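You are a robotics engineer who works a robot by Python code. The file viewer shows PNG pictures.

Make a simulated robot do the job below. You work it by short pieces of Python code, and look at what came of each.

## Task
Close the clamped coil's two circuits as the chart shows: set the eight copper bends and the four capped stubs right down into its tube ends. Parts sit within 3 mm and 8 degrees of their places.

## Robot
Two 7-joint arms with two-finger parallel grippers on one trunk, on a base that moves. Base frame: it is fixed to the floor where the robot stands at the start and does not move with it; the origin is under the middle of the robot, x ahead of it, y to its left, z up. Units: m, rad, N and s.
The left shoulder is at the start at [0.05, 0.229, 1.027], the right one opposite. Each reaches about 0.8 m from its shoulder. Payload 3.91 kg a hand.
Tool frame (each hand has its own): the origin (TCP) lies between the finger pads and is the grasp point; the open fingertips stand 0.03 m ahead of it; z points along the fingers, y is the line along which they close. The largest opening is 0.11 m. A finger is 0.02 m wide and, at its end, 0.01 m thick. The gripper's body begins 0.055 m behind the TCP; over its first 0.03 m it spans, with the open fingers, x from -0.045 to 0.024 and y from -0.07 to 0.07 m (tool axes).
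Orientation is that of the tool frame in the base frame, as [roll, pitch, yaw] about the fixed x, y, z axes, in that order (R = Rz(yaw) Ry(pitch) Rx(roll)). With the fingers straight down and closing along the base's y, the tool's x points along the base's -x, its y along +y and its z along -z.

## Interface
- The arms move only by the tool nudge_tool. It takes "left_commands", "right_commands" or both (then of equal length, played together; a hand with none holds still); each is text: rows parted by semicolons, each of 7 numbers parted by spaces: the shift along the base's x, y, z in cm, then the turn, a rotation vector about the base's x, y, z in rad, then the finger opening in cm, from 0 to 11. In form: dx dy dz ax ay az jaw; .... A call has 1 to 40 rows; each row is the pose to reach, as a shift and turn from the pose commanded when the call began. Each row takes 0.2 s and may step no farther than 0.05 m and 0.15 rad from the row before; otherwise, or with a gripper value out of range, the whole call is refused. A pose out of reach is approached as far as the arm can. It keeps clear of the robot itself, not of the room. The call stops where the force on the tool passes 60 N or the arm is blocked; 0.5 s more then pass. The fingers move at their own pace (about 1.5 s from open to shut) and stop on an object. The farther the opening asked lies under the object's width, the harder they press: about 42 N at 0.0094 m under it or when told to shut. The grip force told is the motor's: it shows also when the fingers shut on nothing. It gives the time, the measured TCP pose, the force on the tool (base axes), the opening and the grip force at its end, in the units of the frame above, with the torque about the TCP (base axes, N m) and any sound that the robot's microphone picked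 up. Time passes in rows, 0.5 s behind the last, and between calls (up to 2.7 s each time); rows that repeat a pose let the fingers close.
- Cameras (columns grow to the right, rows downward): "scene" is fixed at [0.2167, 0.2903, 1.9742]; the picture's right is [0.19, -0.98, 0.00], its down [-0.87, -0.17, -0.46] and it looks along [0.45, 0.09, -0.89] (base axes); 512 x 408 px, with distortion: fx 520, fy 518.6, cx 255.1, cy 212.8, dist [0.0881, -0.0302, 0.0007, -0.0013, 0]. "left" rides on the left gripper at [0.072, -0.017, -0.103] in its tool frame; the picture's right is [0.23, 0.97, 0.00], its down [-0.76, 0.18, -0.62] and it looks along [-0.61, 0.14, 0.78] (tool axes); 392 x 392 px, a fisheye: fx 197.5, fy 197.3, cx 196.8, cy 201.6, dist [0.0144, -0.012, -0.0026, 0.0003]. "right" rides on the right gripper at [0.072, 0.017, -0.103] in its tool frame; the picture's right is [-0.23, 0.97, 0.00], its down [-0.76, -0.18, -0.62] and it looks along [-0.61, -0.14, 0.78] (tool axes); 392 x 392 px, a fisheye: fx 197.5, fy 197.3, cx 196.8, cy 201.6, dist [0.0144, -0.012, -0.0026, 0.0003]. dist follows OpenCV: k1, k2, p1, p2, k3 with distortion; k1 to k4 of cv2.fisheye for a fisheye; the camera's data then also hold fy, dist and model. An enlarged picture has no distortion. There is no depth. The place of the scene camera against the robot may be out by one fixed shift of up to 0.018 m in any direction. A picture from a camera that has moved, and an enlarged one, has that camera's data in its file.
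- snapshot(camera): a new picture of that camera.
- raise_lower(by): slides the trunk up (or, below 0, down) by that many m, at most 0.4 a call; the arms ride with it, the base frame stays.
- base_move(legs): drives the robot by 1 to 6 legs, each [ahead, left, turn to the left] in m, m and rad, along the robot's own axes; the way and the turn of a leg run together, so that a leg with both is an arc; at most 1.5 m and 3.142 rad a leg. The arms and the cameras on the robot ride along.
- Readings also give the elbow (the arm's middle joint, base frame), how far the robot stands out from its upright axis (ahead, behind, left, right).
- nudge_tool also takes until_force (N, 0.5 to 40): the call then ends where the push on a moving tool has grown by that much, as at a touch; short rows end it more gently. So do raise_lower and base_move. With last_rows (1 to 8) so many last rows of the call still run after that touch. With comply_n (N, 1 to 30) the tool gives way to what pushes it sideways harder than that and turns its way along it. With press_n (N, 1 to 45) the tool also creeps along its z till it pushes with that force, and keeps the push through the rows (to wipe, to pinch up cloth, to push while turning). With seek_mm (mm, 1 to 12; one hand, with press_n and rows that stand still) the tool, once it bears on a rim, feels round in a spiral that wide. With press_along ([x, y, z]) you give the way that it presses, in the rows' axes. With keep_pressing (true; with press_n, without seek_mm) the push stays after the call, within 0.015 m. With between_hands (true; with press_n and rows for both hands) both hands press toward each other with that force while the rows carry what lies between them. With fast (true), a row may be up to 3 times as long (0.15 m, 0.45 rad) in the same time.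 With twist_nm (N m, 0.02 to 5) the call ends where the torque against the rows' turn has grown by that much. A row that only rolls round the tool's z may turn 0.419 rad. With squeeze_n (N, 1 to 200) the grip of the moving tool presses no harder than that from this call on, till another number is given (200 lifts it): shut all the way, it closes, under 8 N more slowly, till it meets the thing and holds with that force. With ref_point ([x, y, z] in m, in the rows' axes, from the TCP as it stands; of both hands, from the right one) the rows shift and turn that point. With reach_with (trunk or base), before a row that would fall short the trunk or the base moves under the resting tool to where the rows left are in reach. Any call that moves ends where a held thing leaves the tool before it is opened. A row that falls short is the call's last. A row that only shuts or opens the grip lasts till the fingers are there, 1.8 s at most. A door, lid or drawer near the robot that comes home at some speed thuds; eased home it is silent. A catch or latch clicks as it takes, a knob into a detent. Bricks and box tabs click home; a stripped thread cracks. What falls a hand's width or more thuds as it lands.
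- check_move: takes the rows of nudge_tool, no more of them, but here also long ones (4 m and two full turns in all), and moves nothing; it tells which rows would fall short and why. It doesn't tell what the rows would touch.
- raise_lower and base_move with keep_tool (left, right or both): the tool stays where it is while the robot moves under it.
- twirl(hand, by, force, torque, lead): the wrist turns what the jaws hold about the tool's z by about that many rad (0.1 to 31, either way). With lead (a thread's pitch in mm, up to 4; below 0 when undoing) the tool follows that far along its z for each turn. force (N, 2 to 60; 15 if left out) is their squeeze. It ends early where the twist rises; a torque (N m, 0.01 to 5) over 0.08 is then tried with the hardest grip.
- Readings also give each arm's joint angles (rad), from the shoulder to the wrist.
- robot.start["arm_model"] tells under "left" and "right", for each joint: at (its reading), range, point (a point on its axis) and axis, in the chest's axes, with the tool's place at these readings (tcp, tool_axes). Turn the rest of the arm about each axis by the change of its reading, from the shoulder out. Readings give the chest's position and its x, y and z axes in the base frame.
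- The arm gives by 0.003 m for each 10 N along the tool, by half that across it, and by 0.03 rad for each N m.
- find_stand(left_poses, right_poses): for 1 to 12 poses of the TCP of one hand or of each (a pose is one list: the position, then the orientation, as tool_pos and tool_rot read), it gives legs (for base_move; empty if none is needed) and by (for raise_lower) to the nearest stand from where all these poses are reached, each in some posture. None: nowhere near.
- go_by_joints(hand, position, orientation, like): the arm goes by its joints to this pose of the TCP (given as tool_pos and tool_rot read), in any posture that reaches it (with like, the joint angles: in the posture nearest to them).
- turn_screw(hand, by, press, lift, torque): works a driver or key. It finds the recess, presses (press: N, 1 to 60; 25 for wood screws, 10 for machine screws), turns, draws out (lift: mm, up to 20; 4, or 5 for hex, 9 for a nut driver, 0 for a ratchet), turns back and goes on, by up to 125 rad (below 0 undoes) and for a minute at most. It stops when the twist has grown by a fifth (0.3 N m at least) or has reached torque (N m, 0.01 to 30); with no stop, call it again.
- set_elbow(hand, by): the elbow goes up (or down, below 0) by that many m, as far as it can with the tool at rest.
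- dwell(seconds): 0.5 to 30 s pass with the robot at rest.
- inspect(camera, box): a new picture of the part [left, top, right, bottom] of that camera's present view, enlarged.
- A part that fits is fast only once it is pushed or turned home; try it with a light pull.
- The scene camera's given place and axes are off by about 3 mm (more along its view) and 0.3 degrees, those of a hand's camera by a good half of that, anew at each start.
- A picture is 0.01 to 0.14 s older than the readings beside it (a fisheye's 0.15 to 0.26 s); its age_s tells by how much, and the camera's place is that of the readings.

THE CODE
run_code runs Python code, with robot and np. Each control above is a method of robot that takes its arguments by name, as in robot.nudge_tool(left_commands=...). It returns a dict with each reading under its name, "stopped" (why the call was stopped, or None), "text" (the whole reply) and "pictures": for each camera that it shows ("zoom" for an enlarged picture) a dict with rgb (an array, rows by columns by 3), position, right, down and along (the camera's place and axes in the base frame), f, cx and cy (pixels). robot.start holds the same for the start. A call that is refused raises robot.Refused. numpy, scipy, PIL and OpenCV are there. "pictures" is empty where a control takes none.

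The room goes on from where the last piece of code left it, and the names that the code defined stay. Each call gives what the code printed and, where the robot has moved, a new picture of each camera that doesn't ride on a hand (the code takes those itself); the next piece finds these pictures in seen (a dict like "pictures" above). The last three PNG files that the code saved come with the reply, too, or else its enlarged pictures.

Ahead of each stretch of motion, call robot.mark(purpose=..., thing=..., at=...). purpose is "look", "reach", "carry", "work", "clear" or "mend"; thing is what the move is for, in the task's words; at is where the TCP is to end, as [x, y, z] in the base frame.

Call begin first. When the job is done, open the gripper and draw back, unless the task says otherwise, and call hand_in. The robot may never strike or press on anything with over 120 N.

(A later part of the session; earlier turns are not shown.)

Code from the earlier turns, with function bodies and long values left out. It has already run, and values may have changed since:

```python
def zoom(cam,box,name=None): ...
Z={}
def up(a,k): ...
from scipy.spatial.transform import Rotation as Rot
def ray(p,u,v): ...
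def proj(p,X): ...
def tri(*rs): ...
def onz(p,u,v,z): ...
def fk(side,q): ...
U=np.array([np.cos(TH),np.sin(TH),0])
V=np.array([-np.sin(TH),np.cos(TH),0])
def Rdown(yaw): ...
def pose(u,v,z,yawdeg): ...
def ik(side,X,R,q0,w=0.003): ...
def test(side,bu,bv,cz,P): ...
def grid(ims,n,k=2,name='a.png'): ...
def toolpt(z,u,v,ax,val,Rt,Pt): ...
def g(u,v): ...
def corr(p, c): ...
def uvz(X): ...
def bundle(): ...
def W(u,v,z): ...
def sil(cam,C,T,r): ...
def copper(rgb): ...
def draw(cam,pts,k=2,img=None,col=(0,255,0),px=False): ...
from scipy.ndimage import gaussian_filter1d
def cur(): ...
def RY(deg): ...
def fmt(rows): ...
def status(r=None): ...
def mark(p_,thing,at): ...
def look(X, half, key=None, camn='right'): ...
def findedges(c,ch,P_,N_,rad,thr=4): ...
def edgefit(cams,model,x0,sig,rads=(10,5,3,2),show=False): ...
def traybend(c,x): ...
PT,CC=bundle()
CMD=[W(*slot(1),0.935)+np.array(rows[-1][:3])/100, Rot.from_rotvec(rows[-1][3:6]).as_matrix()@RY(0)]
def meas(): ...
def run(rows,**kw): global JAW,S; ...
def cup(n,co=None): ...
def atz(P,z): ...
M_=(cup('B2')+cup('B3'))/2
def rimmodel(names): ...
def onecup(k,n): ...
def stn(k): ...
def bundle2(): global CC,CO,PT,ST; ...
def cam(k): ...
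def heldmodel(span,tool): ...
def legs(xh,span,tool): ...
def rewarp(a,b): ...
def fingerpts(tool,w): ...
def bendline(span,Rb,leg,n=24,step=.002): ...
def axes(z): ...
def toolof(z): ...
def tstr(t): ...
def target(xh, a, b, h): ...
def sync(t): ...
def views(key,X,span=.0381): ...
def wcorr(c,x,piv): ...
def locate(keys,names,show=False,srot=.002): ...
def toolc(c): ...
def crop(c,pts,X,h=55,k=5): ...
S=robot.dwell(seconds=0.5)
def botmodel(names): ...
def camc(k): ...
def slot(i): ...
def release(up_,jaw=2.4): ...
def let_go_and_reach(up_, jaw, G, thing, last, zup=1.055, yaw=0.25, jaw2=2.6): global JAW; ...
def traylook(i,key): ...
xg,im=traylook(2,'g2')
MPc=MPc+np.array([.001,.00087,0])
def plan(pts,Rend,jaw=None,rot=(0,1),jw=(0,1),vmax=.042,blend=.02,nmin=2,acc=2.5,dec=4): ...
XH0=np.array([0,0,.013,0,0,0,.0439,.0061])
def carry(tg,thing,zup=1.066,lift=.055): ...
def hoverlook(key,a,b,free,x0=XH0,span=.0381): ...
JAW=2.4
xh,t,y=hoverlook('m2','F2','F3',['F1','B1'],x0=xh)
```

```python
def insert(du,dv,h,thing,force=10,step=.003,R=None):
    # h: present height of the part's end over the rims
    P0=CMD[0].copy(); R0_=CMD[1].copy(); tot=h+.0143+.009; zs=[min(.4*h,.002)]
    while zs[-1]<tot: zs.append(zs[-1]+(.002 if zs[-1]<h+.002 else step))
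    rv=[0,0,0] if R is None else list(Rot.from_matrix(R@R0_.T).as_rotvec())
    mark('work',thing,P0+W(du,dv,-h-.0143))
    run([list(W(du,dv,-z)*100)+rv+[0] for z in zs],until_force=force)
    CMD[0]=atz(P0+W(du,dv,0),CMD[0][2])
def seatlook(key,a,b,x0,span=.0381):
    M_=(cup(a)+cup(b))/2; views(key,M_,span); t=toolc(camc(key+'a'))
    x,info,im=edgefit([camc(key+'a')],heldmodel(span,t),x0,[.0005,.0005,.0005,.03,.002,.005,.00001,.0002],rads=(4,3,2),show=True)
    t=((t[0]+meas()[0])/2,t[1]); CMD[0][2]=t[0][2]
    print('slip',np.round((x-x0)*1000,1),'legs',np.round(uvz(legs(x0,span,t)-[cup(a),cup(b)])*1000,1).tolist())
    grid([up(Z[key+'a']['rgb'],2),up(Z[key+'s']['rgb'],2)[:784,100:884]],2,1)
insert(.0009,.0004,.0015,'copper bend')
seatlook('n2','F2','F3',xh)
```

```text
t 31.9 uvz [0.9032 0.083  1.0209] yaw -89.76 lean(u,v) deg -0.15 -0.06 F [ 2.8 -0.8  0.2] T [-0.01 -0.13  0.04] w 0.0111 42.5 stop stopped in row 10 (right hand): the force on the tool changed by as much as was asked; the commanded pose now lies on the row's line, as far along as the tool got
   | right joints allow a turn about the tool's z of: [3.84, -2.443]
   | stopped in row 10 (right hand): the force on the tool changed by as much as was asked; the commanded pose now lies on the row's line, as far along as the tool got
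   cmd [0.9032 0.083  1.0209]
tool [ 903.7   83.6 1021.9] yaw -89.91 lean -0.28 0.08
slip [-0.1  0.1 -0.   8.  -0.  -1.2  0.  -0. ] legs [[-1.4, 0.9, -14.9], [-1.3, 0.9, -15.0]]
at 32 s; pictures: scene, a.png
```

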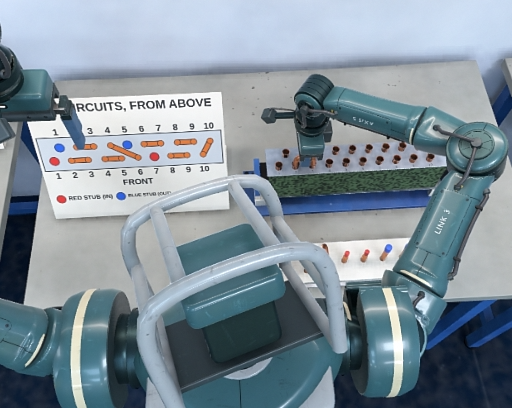

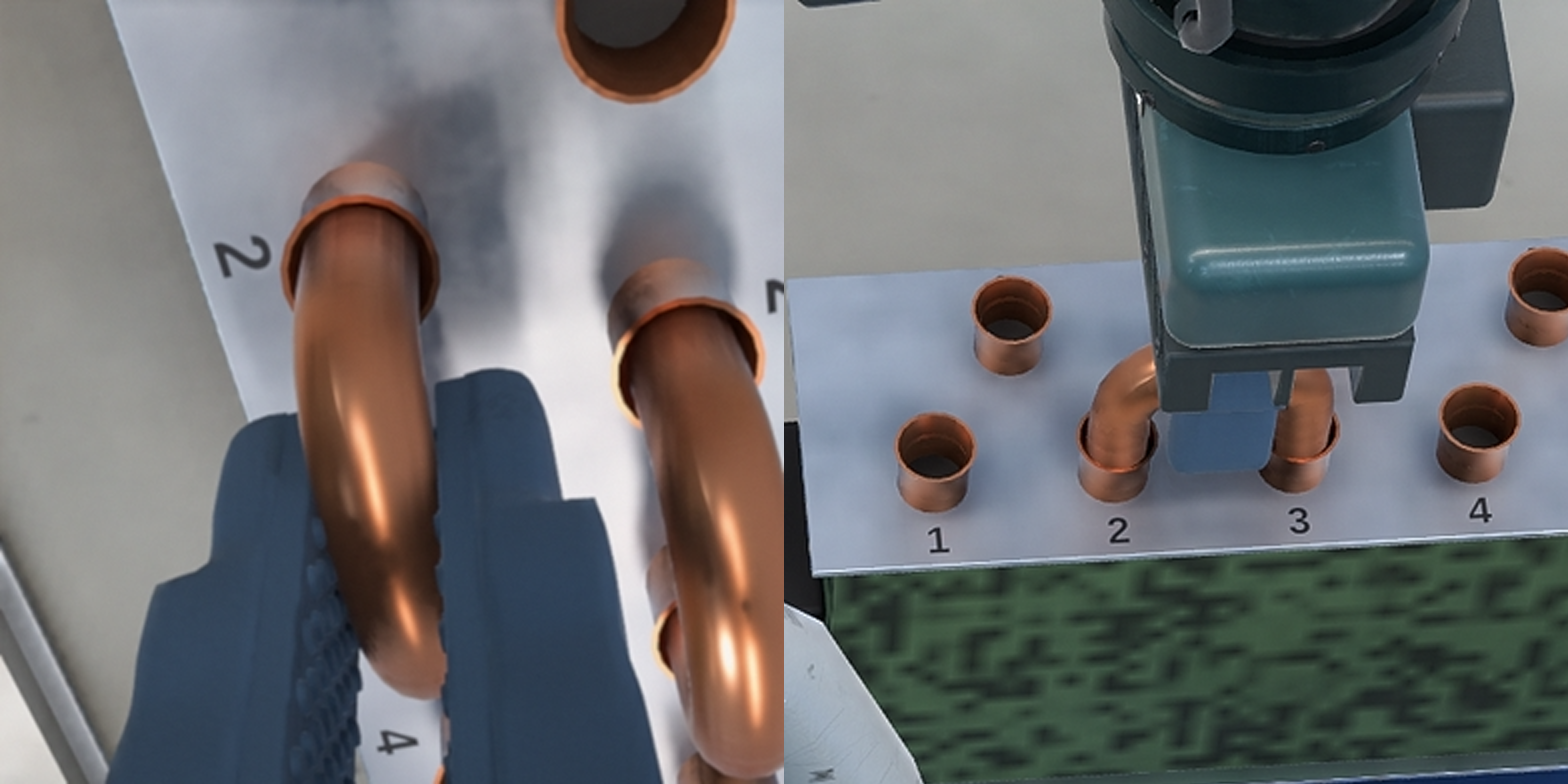

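```python
def release(up_,jaw=2.4): return [[0,0,0,0,0,0,jaw]]
CMD[0]=CMD[0]+W(-.0005,-.0004,0)
let_go_and_reach(0,2.4,W(*slot(8),.880),'long copper bend','copper bend',jaw2=2.4)
xg,im=traylook(8,'g8'); look(cup('F3'),.08,'s2','scene');look(cup('F3'),.07,'l2x','left')
grid([im,up(Z['s2']['rgb'],2)[:784,100:884],up(Z['l2x']['rgb'],2)],2,1); print(S['right_joint angles'],S['chest position'])
```

```text
t 32.5 uvz [0.9026 0.0838 1.0214] yaw -89.76 lean(u,v) deg -0.15 -0.06 F [ 0.4 -0.1 -0.6] T [ 0.02 -0.01  0.03] w 0.024 0.1 stop None
   | right_mean force: [1.36, 0.13, 0.62]
   | right joints allow a turn about the tool's z of: [3.84, -2.443]
   cmd [0.9034 0.0828 1.0214]
t 36.2 uvz [0.7212 0.0398 0.8792] yaw -0.03 lean(u,v) deg -0.06 0.15 F [0.2 0.  0.4] T [-0.01 -0.02  0.03] w 0.024 0.0 stop None
   | right joints allow a turn about the tool's z of: [4.712, -1.396]
   cmd [0.7208 0.0393 0.88  ]
tool [720.9  38.4 878.9] yaw -0.09 lean -0.25 0.21 bend in tool [ 0.5   0.42 12.93  2.06 -3.78 -3.82  6.02] (98, 0.26)
[1.698, 0.958, -2.164, 2.339, -1.868, 1.171, -1.723] [0.3451, 0.3416, 1.177]
at 36 s; pictures: scene, a.png
```

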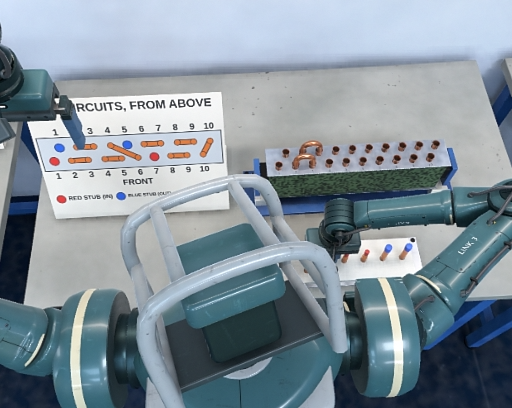

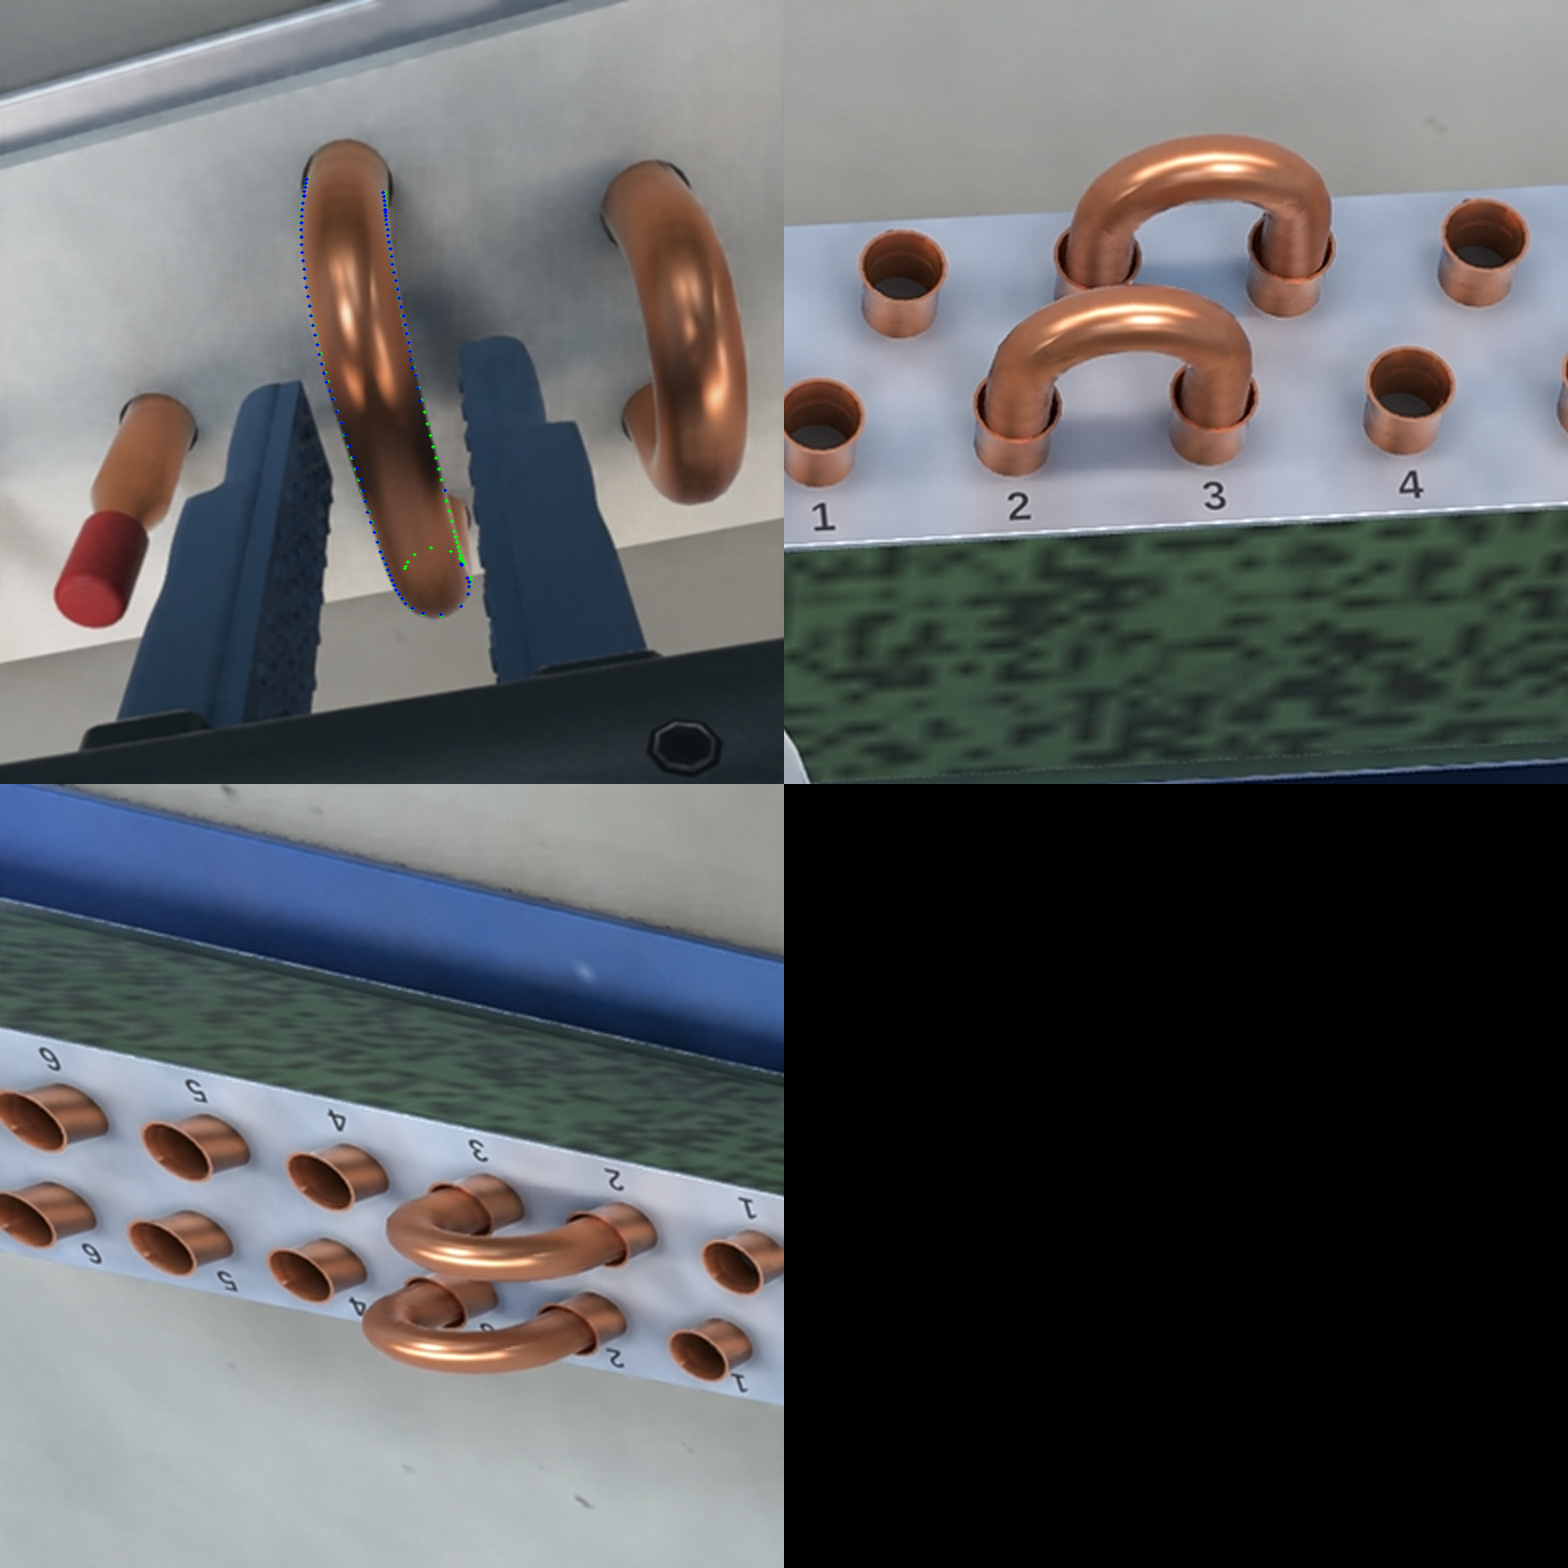

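```python
def griplook(key,xg,span=.0381):
    look(CMD[0]+[0,0,-.027],.04 if span<.05 else .055,key); c=camc(key); t=toolc(c); hm=heldmodel(span,t)
    x0=np.r_[xg[0],0,xg[2],0,xg[4],0,.0439,.0061]; keep=((hm(c,x0)[0]-t[0])@t[1][:,2])<xg[2]+.027
    x,info,im=edgefit([c],lambda c,x:tuple(a[keep] for a in hm(c,x)),x0,[.001,.0005,.0005,.03,.002,.005,.00001,.0002],rads=(8,4,3,2),show=True)
    print('gripped',np.round(x*1000,1),info); return x
BIAS=W(.0004,.0005,0)
def carry(tg,thing,zup=1.066,lift=.055):
    E=tg[0]+BIAS; a=uvz(CMD[0]); b=uvz(E); k=(.845-a[0])/(b[0]-a[0])
    pts=[CMD[0]+[0,0,lift],W(.845,a[1]+k*(b[1]-a[1]),zup+.008),atz(E,zup+.012),E+[0,0,.003]]
    d=np.cumsum(np.linalg.norm(np.diff(np.vstack([CMD[0]]+pts),axis=0),axis=1))
    rows=plan(pts,tg[1],0,rot=((d[0]-.015)/d[-1],(d[-1]-.025)/d[-1]),blend=.018,dec=3)
    for i in range(2): r=list(rows[-1]); r[2]-=.15; rows.append(r)
    mark('carry',thing,tg[0]-[0,0,.019]); run(rows)
run([[0,0,0,0,0,0,0]])
xh=griplook('gg',xg,.066)
carry(target(xh,'B4','F6',.004),'long copper bend',zup=1.066)
xh,t,y=hoverlook('m8','B4','F6',['F4','F5','B5'],x0=xh,span=.066)
print(tstr(target(xh,'B4','F6',.004)),'cmd',tstr(CMD))
```

```text
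t 37.0 uvz [0.7217 0.0399 0.8795] yaw -0.14 lean(u,v) deg -0.06 0.26 F [ 0.2 -0.5  0.3] T [-0.03  0.01 -0.02] w 0.0106 42.5 stop None
   | right_mean force: [-0.3, -0.18, 0.1]
   | right joints allow a turn about the tool's z of: [4.712, -1.396]
   cmd [0.7208 0.0393 0.88  ]
gripped [ -0.8  -0.4  12.9 -11.6  -3.4  -6.2  43.9   6.1] (82, 0.24)
t 41.6 uvz [ 0.9225 -0.0224  1.0425] yaw -120.07 lean(u,v) deg -0.40 0.63 F [-0.3 -0.1 -0.1] T [ 0.   -0.02  0.  ] w 0.0106 41.6 stop None
   | right joints allow a turn about the tool's z of: [3.491, -2.618]
   cmd [ 0.9225 -0.0223  1.0416]
tool [ 922.6  -22.9 1042.1] yaw -120.12 lean -0.31 0.57
locate ['m8a', 'm8b'] [ 1.42 -0.21  1.02  0.32 -0.77  0.45  8.67  7.31] (224, 0.24)
seen [ 922.9  -23.5 1043.1] yaw -120.09 lean -0.27 0.59 | camera data [ 921.4  -23.3 1042.1] yaw -120.12 lean -0.31 0.57
held [ -0.6  -0.3  12.4 -14.8  -2.2  -3.3  43.9   6.1] (101, 0.25) legs (hand cam) [[1.4, -0.58, 6.09], [1.21, -0.48, 5.8]]
scene shift [-0.71  0.19 -0.44] (113, 0.26)
[ 922.   -22.9 1041.2] yaw -119.91 lean -0.67 0.53 cmd [ 922.5  -22.3 1041.6] yaw -120.07 lean -0.48 0.50
at 42 s; pictures: scene, a.png
```

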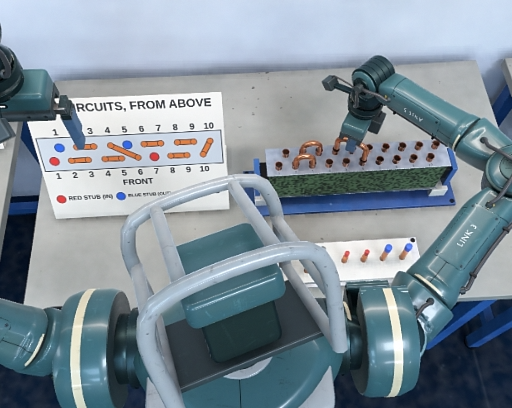

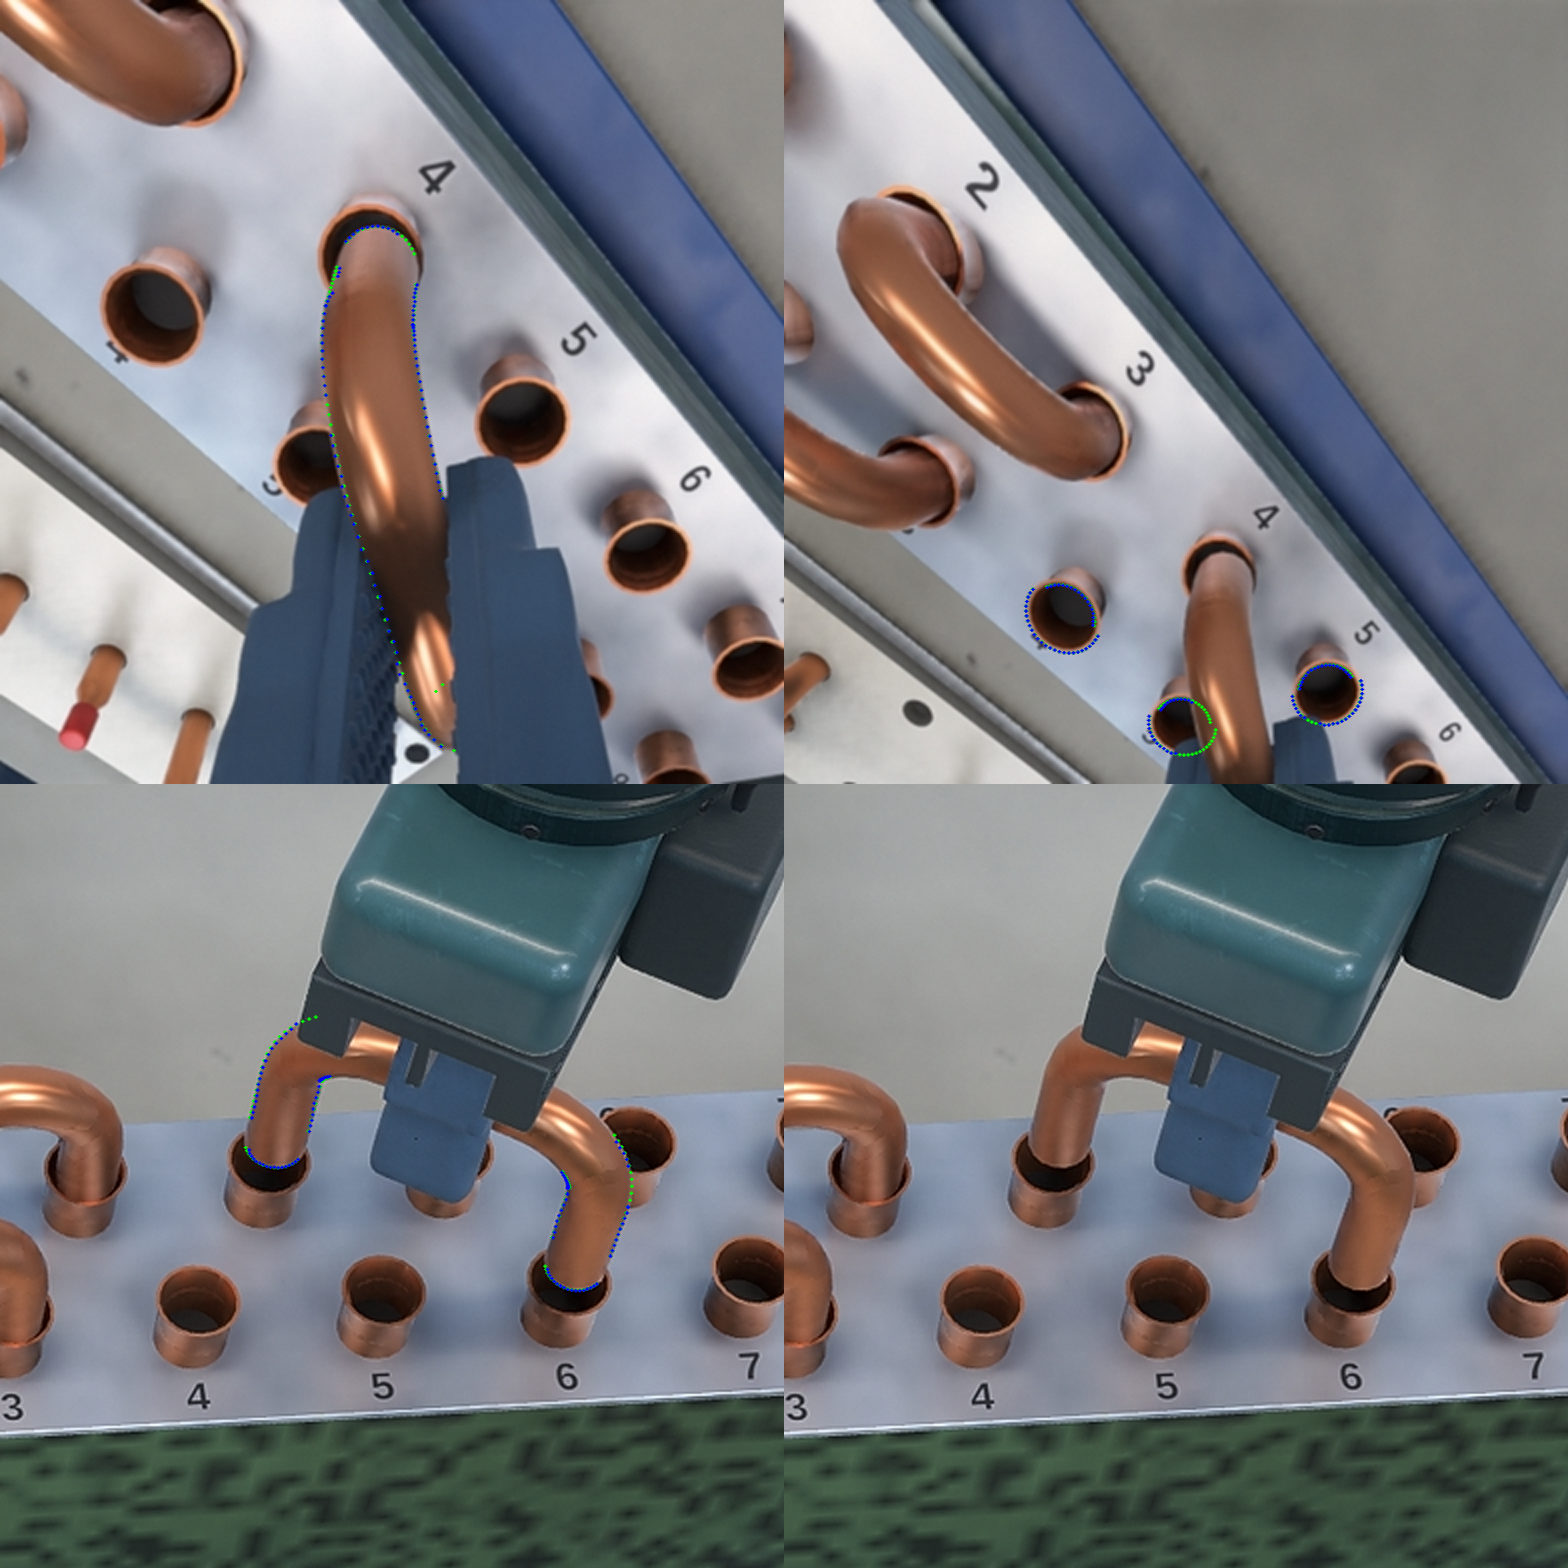

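```python
insert(-.0004,.0002,.005,'long copper bend')
seatlook('n8','B4','F6',xh,.066)
```

```text
t 44.3 uvz [ 0.9215 -0.0204  1.0212] yaw -120.07 lean(u,v) deg -0.46 0.53 F [ 0.2 -0.5  2.8] T [-0.07  0.06  0.03] w 0.0106 41.9 stop stopped in row 11 (right hand): the force on the tool changed by as much as was asked; the commanded pose now lies on the row's line, as far along as the tool got
   | right joints allow a turn about the tool's z of: [3.491, -2.618]
   | stopped in row 11 (right hand): the force on the tool changed by as much as was asked; the commanded pose now lies on the row's line, as far along as the tool got
   cmd [ 0.9215 -0.0204  1.0212]
tool [ 922.3  -22.8 1022.9] yaw -120.06 lean -0.32 0.51
slip [-1.   0.   0.4  4.5 -0.5 -3.8 -0.   0. ] legs [[-0.3, 1.1, -15.0], [-0.4, 1.2, -15.2]]
at 44 s; pictures: scene, a.png
```

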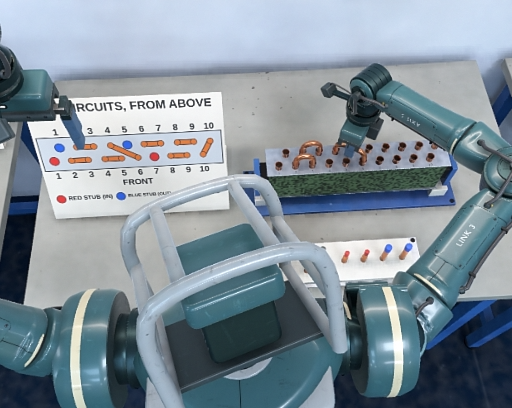

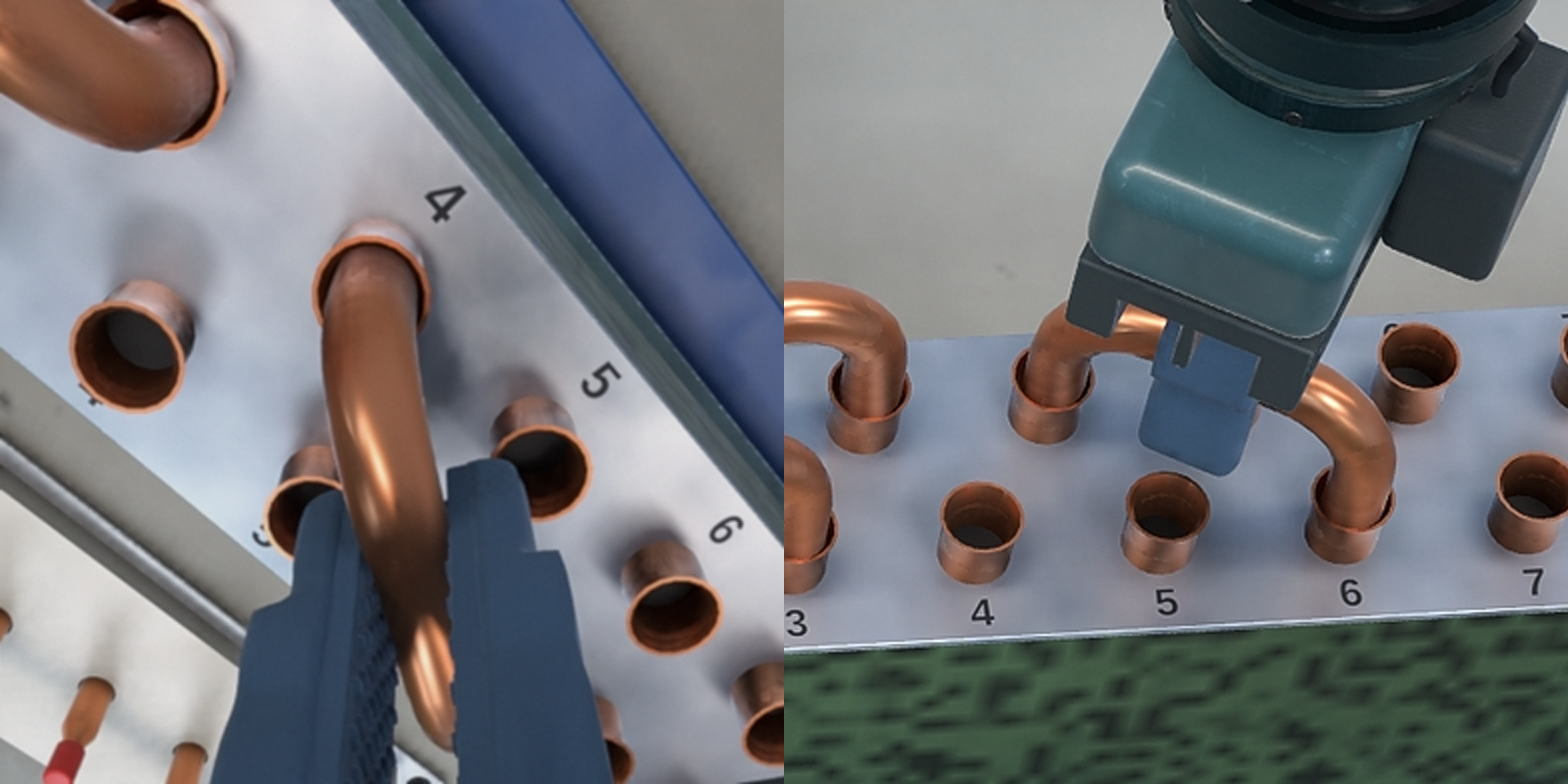

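```python
def traylook(i,key,xo=0):
    sp=.0381 if i<8 else .066
    look(W(*slot(i),.853),.04 if i<8 else .055,key); c=camc(key); t=toolc(c)
    def m(c,x):
        C,T=bendline(sp,.01905,.0271,step=.002); k=(C[:,0]>0)|(C[:,2]>-.012); C=C[k];T=T[k]
        R_=t[1]@Rot.from_rotvec(x[3:6]).as_matrix()@np.diag([1.,-1,-1]); return sil(c,C@R_.T+t[0]+t[1]@x[:3],T@R_.T,x[6])
    r0=Rot.from_matrix(t[1].T@RY(.27)).as_rotvec()
    x,info,ims=edgefit([c],m,[xo,0,(t[0][2]+meas()[0][2]+CMD[0][2]-.0007)/3-.8664,*r0,.0061],[.002,.002,.0003,.005,.002,.005,.0002],rads=(14,8,4,3,2),show=True)
    print('tool',tstr(t),'bend in tool',np.round(x*1000,2),info); return x,ims[0]
def fetch(i,a,b,free,xo=0,jaw=2.4,last='copper bend',zup=1.066,zback=1.055):
    global xh,t,y,xg
    let_go_and_reach(0,jaw,W(*slot(i),.880)+xo*U,'copper bend',last,jaw2=2.4,zup=zback,yaw=.4)
    xg,im=traylook(i,'g%d'%i,xo)
    if abs(xg[1])>.0013: grid([im],1,1); print('off centre: not gripped'); return
    run([[0,0,0,0,0,0,0]])
    assert .009<S['right_gripper_width']<.013
    xh=griplook('gg',xg)
    carry(target(xh,a,b,.004),'copper bend',zup=zup)
    xh,t,y=hoverlook('m%d'%i,a,b,free,x0=xh)
    print(tstr(target(xh,a,b,.004)),'cmd',tstr(CMD))
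fetch(3,'F4','F5',['F4','B5'],xo=-.003,last='long copper bend',zup=1.078)
```

```text
t 45.3 uvz [ 0.9224 -0.0207  1.0201] yaw -120.07 lean(u,v) deg -0.46 0.53 F [ 0.4  0.3 -0.3] T [ 0.01 -0.   -0.03] w 0.0244 0.0 stop None
   | right_mean force: [-0.09, -0.22, 1.72]
   | right joints allow a turn about the tool's z of: [3.491, -2.618]
   cmd [ 0.9221 -0.0221  1.0221]
t 49.7 uvz [0.7173 0.264  0.8797] yaw 0.26 lean(u,v) deg -0.06 -0.03 F [0.  0.1 0.1] T [ 0.01 -0.   -0.01] w 0.0244 0.1 stop None
   | right joints allow a turn about the tool's z of: [4.363, -1.745]
   cmd [0.7167 0.2643 0.88  ]
tool [717.  263.3 878.9] yaw 0.36 lean -0.10 0.06 bend in tool [-1.8   1.13 13.01 -0.66 -1.7   8.8   5.92] (62, 0.27)
t 50.5 uvz [0.7174 0.2642 0.8798] yaw 0.26 lean(u,v) deg -0.00 0.03 F [-0.5 -0.1 -0.1] T [-0.01  0.    0.02] w 0.011 42.5 stop None
   | right_mean force: [-0.19, -0.37, -0.16]
   | right joints allow a turn about the tool's z of: [4.363, -1.745]
   cmd [0.7167 0.2643 0.88  ]
gripped [ -3.5  -0.4  12.8 -28.2  -1.9  -2.1  43.9   6.1] (56, 0.27)
t 54.5 uvz [0.9055 0.0087 1.0404] yaw -89.87 lean(u,v) deg -1.70 0.11 F [-0.1  0.4 -0.7] T [-0.03 -0.02  0.  ] w 0.011 41.8 stop None
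   | right joints allow a turn about the tool's z of: [3.84, -2.269]
   cmd [0.9057 0.0093 1.0415]
tool [ 905.3    9.5 1039.4] yaw -89.98 lean -1.75 0.23
locate ['m3a', 'm3b'] [ 0.55 -0.93  1.34 -1.32 -0.51 -0.08  8.56  7.53] (91, 0.26)
seen [ 905.     7.4 1040.8] yaw -89.98 lean -1.72 0.16 | camera data [ 904.4    8.5 1039.4] yaw -89.98 lean -1.75 0.23
held [ -3.5  -0.3  12.7 -29.   -1.9  -6.7  43.9   6.2] (83, 0.24) legs (hand cam) [[-0.44, -1.39, 3.44], [-0.37, -1.39, 3.41]]
scene shift [ 0.02 -0.21 -0.09] (91, 0.25)
[ 905.4    8.8 1041.4] yaw -90.09 lean -1.66 0.11 cmd [ 905.7    9.3 1041.5] yaw -89.82 lean -1.62 0.10
at 55 s; pictures: scene, a.png
```

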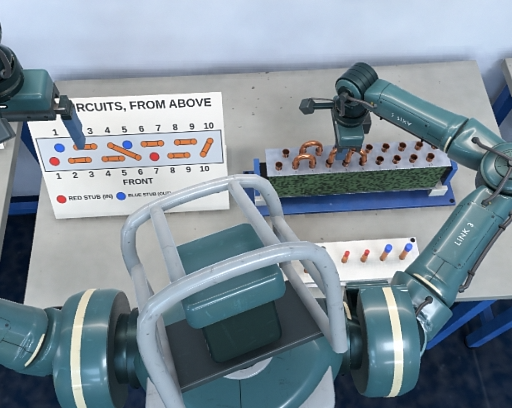

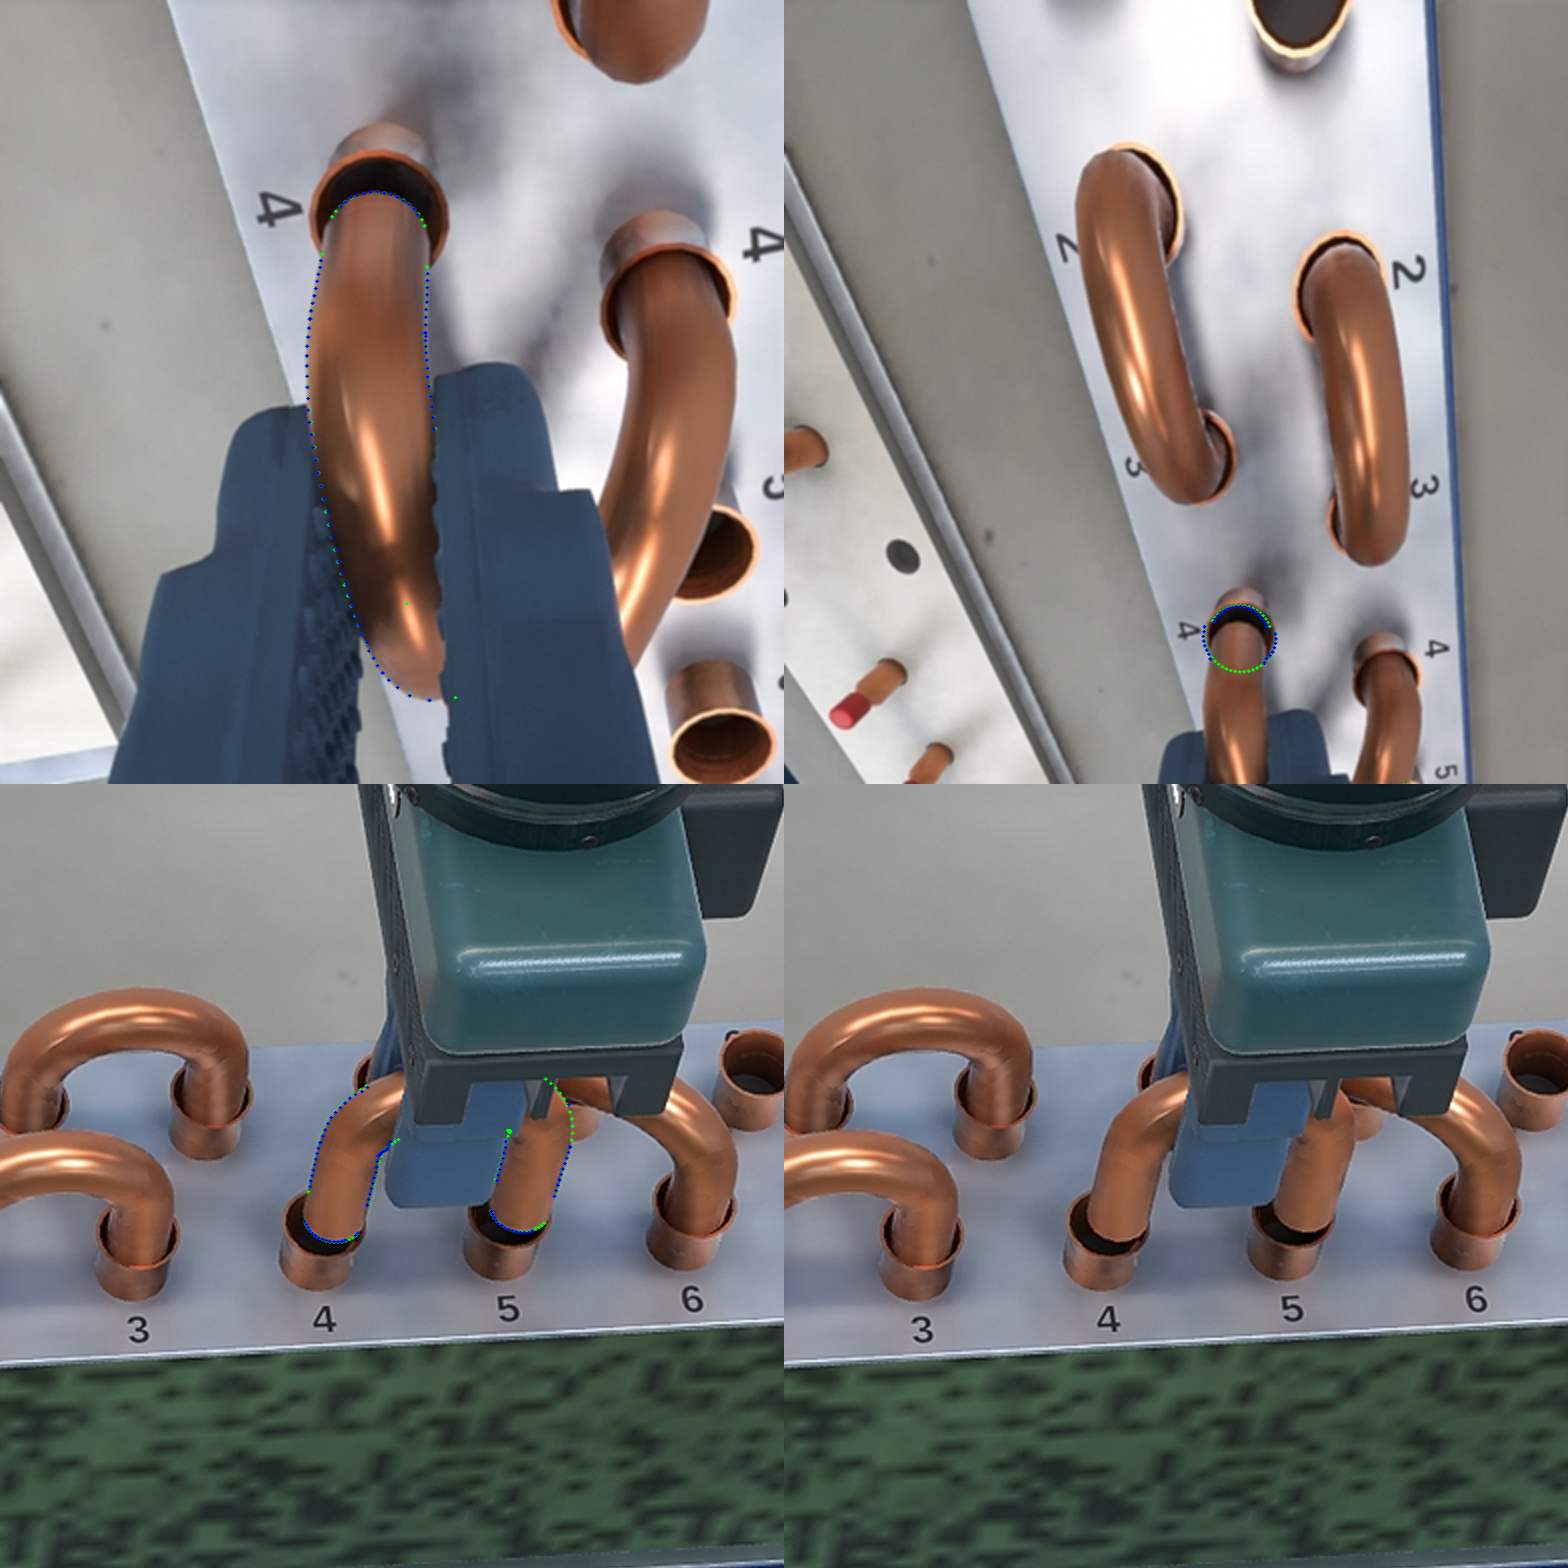

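```python
insert(.0003,.0012,.0035,'copper bend')
seatlook('n3','F4','F5',xh)
```

```text
t 57.2 uvz [0.9055 0.0097 1.0218] yaw -89.93 lean(u,v) deg -1.92 0.11 F [-2.  -0.1  0.9] T [-0.06  0.07  0.01] w 0.011 41.9 stop stopped in row 11 (right hand): the force on the tool changed by as much as was asked; the commanded pose now lies on the row's line, as far along as the tool got
   | right joints allow a turn about the tool's z of: [3.84, -2.269]
   | stopped in row 11 (right hand): the force on the tool changed by as much as was asked; the commanded pose now lies on the row's line, as far along as the tool got
   cmd [0.9055 0.0097 1.0218]
tool [ 906.9    9.8 1022.7] yaw -89.94 lean -1.84 0.19
slip [  0.5  -0.1  -0.6 -23.5   0.7  -3.4   0.   -0.1] legs [[0.2, 0.5, -15.1], [0.3, 0.5, -15.2]]
at 57 s; pictures: scene, a.png
```

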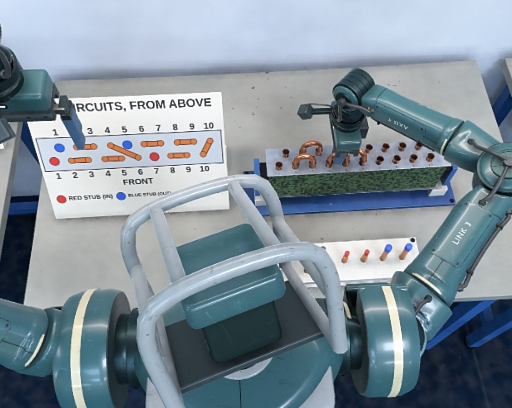

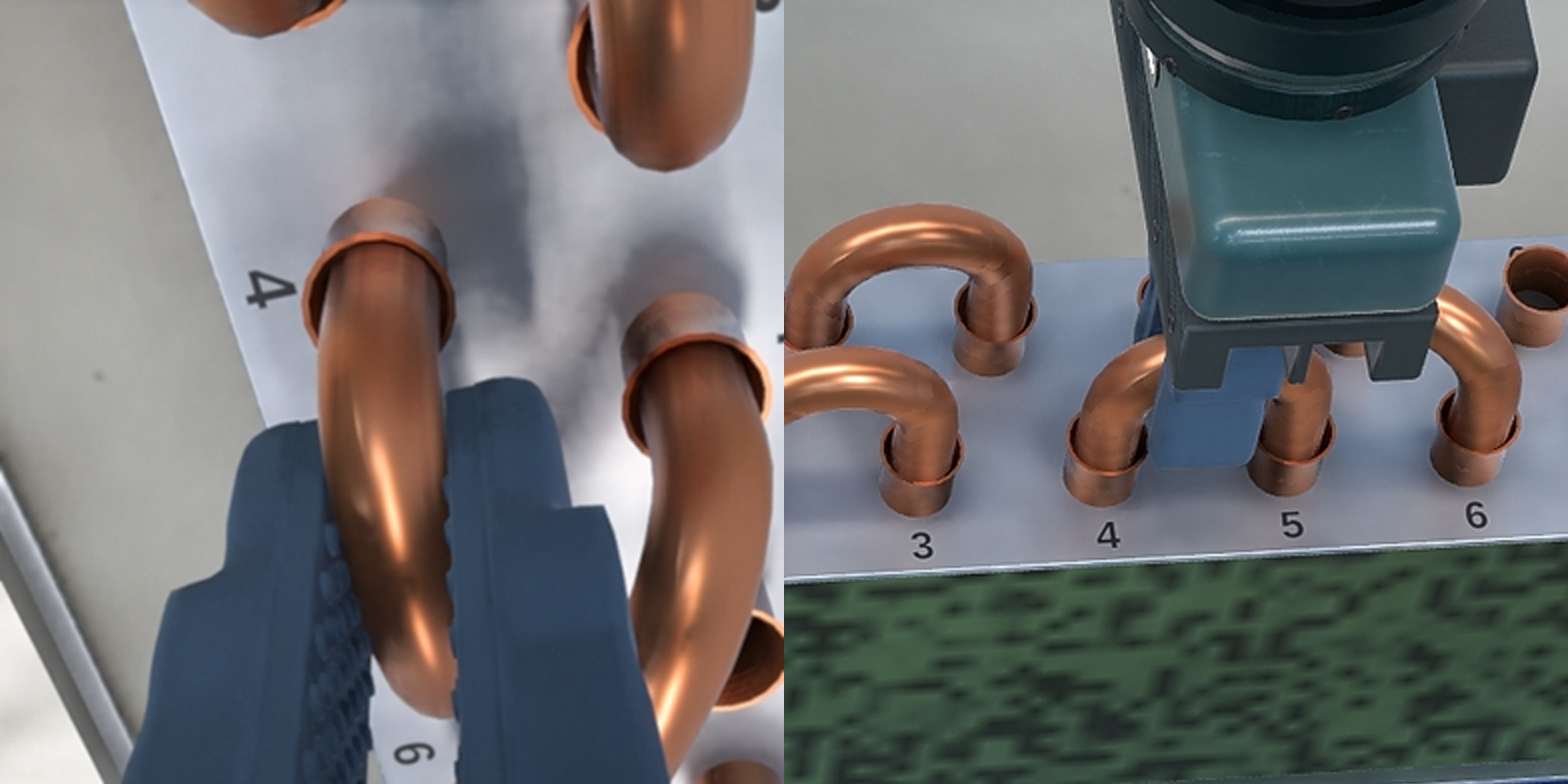

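```python
def slot(i): v=0.3548-0.045*(i-1); return np.array([0.7195+(0.3548-v)*0.0048,v])
CMD[0]=CMD[0]+W(0,-.0003,0)
fetch(4,'B6','B7',['B5','B6','F7'],jaw=1.7,zup=1.08)
```

```text
t 58.0 uvz [0.9053 0.0098 1.0214] yaw -89.76 lean(u,v) deg -1.35 0.05 F [ 0.1 -0.5  0.2] T [-0.01 -0.02  0.  ] w 0.0169 0.1 stop None
   | right_mean force: [0.04, -0.16, 0.1]
   | right joints allow a turn about the tool's z of: [3.84, -2.269]
   cmd [0.906  0.0102 1.0222]
t 61.6 uvz [0.7209 0.2207 0.8784] yaw 0.26 lean(u,v) deg 0.00 -0.09 F [ 0.  -0.7 -0.1] T [-0.02 -0.    0.01] w 0.0226 0.1 stop None
   | right joints allow a turn about the tool's z of: [4.363, -1.571]
   cmd [0.7201 0.2198 0.88  ]
tool [720.4 221.4 877.7] yaw 0.36 lean -0.09 -0.09 bend in tool [ 0.84 -1.86 12.12 -2.65 -1.52  4.    6.  ] (59, 0.26)
off centre: not gripped
at 62 s; pictures: scene, a.png
```

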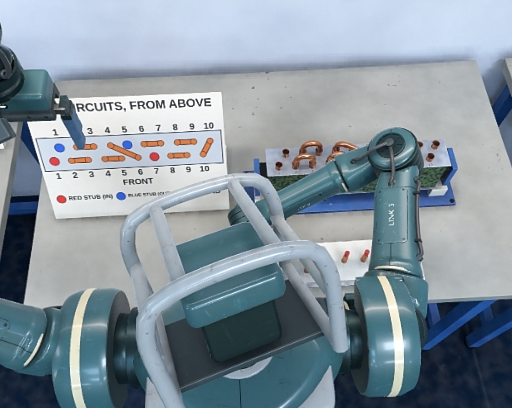

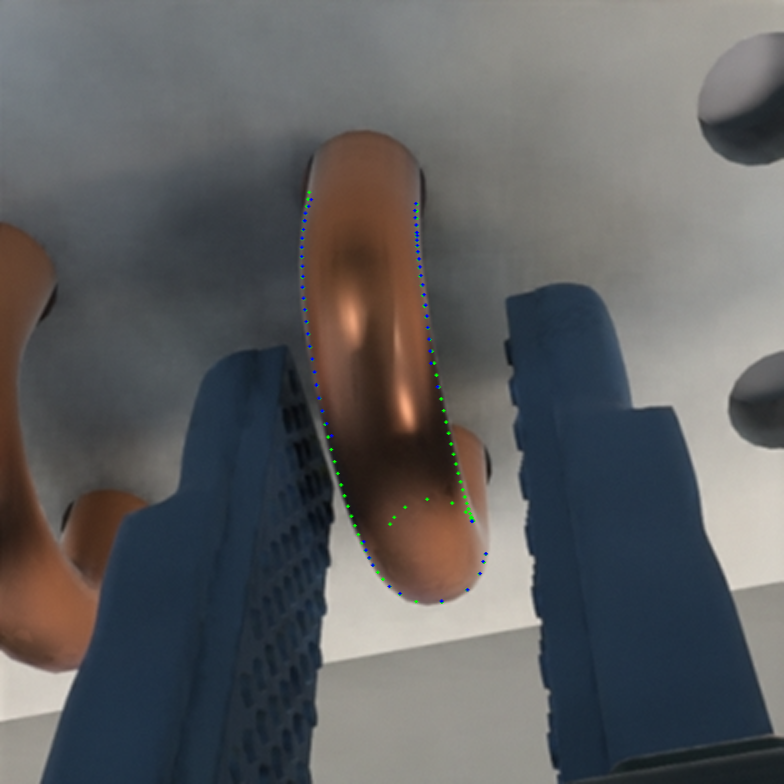

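```python
def grip(xg):
    d=.7*xg[1]*V
    run([list(d*100)+[0,0,0,JAW-.4],list(d*100)+[0,0,0,0]]); CMD[0]=CMD[0]-.6*d
    assert .008<S['right_gripper_width']<.017 and S['right_gripper_force']>25
def bring(a,b,free,zup):
    global xh,t,y
    grip(xg)
    xh=griplook('gg',xg)
    carry(target(xh,a,b,.004),'copper bend',zup=zup)
    xh,t,y=hoverlook('m',a,b,free,x0=xh)
    print(tstr(target(xh,a,b,.004)),'cmd',tstr(CMD))
def fetch(i,a,b,free,xo=0,jaw=2.4,last='copper bend',zup=1.066,zback=1.055):
    global xg
    let_go_and_reach(0,jaw,W(*slot(i),.880)+xo*U,'copper bend',last,jaw2=2.4,zup=zback,yaw=.4)
    xg,im=traylook(i,'g%d'%i,xo)
    if abs(xg[1])>.003: grid([im],1,1); print('off centre: not gripped'); return
    bring(a,b,free,zup)
CMD[0]=CMD[0]+W(.0003,0,-.0007)
bring('B6','B7',['B5','B6','F7'],1.08)
```

```text
t 62.3 uvz [0.7204 0.219  0.8799] yaw 0.26 lean(u,v) deg 0.00 -0.09 F [0.5 0.8 0.7] T [ 0.01 -0.01  0.01] w 0.0111 42.2 stop None
   | right joints allow a turn about the tool's z of: [4.363, -1.571]
   cmd [0.7204 0.2185 0.8793]
gripped [  0.   -0.4  12.1 -21.9  -1.6  -2.9  43.9   6.1] (54, 0.25)
t 66.2 uvz [ 0.9398 -0.0892  1.0409] yaw -89.87 lean(u,v) deg -1.47 0.11 F [ 0.5  0.3 -0.6] T [-0.01  0.01  0.02] w 0.011 41.9 stop None
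   | right joints allow a turn about the tool's z of: [4.189, -1.92]
   cmd [ 0.9391 -0.0893  1.0409]
tool [ 939.2  -88.8 1042.3] yaw -89.98 lean -1.43 0.09
locate ['ma', 'mb'] [ 0.68 -0.76 -0.53 -0.27 -1.3  -0.96  8.67  7.48] (192, 0.25)
seen [ 939.   -90.5 1041.8] yaw -90.04 lean -1.36 0.08 | camera data [ 938.3  -89.8 1042.4] yaw -89.98 lean -1.43 0.09
held [ -0.   -0.3  11.7 -24.8  -0.8  -5.8  43.9   6.2] (84, 0.25) legs (hand cam) [[0.36, -0.75, 5.39], [0.36, -0.74, 5.37]]
scene shift [-0.14  0.17 -0.33] (96, 0.27)
[ 938.7  -89.8 1040.4] yaw -90.04 lean -1.42 0.04 cmd [ 939.1  -89.3 1040.9] yaw -89.87 lean -1.25 0.09
at 66 s; pictures: scene, a.png
```

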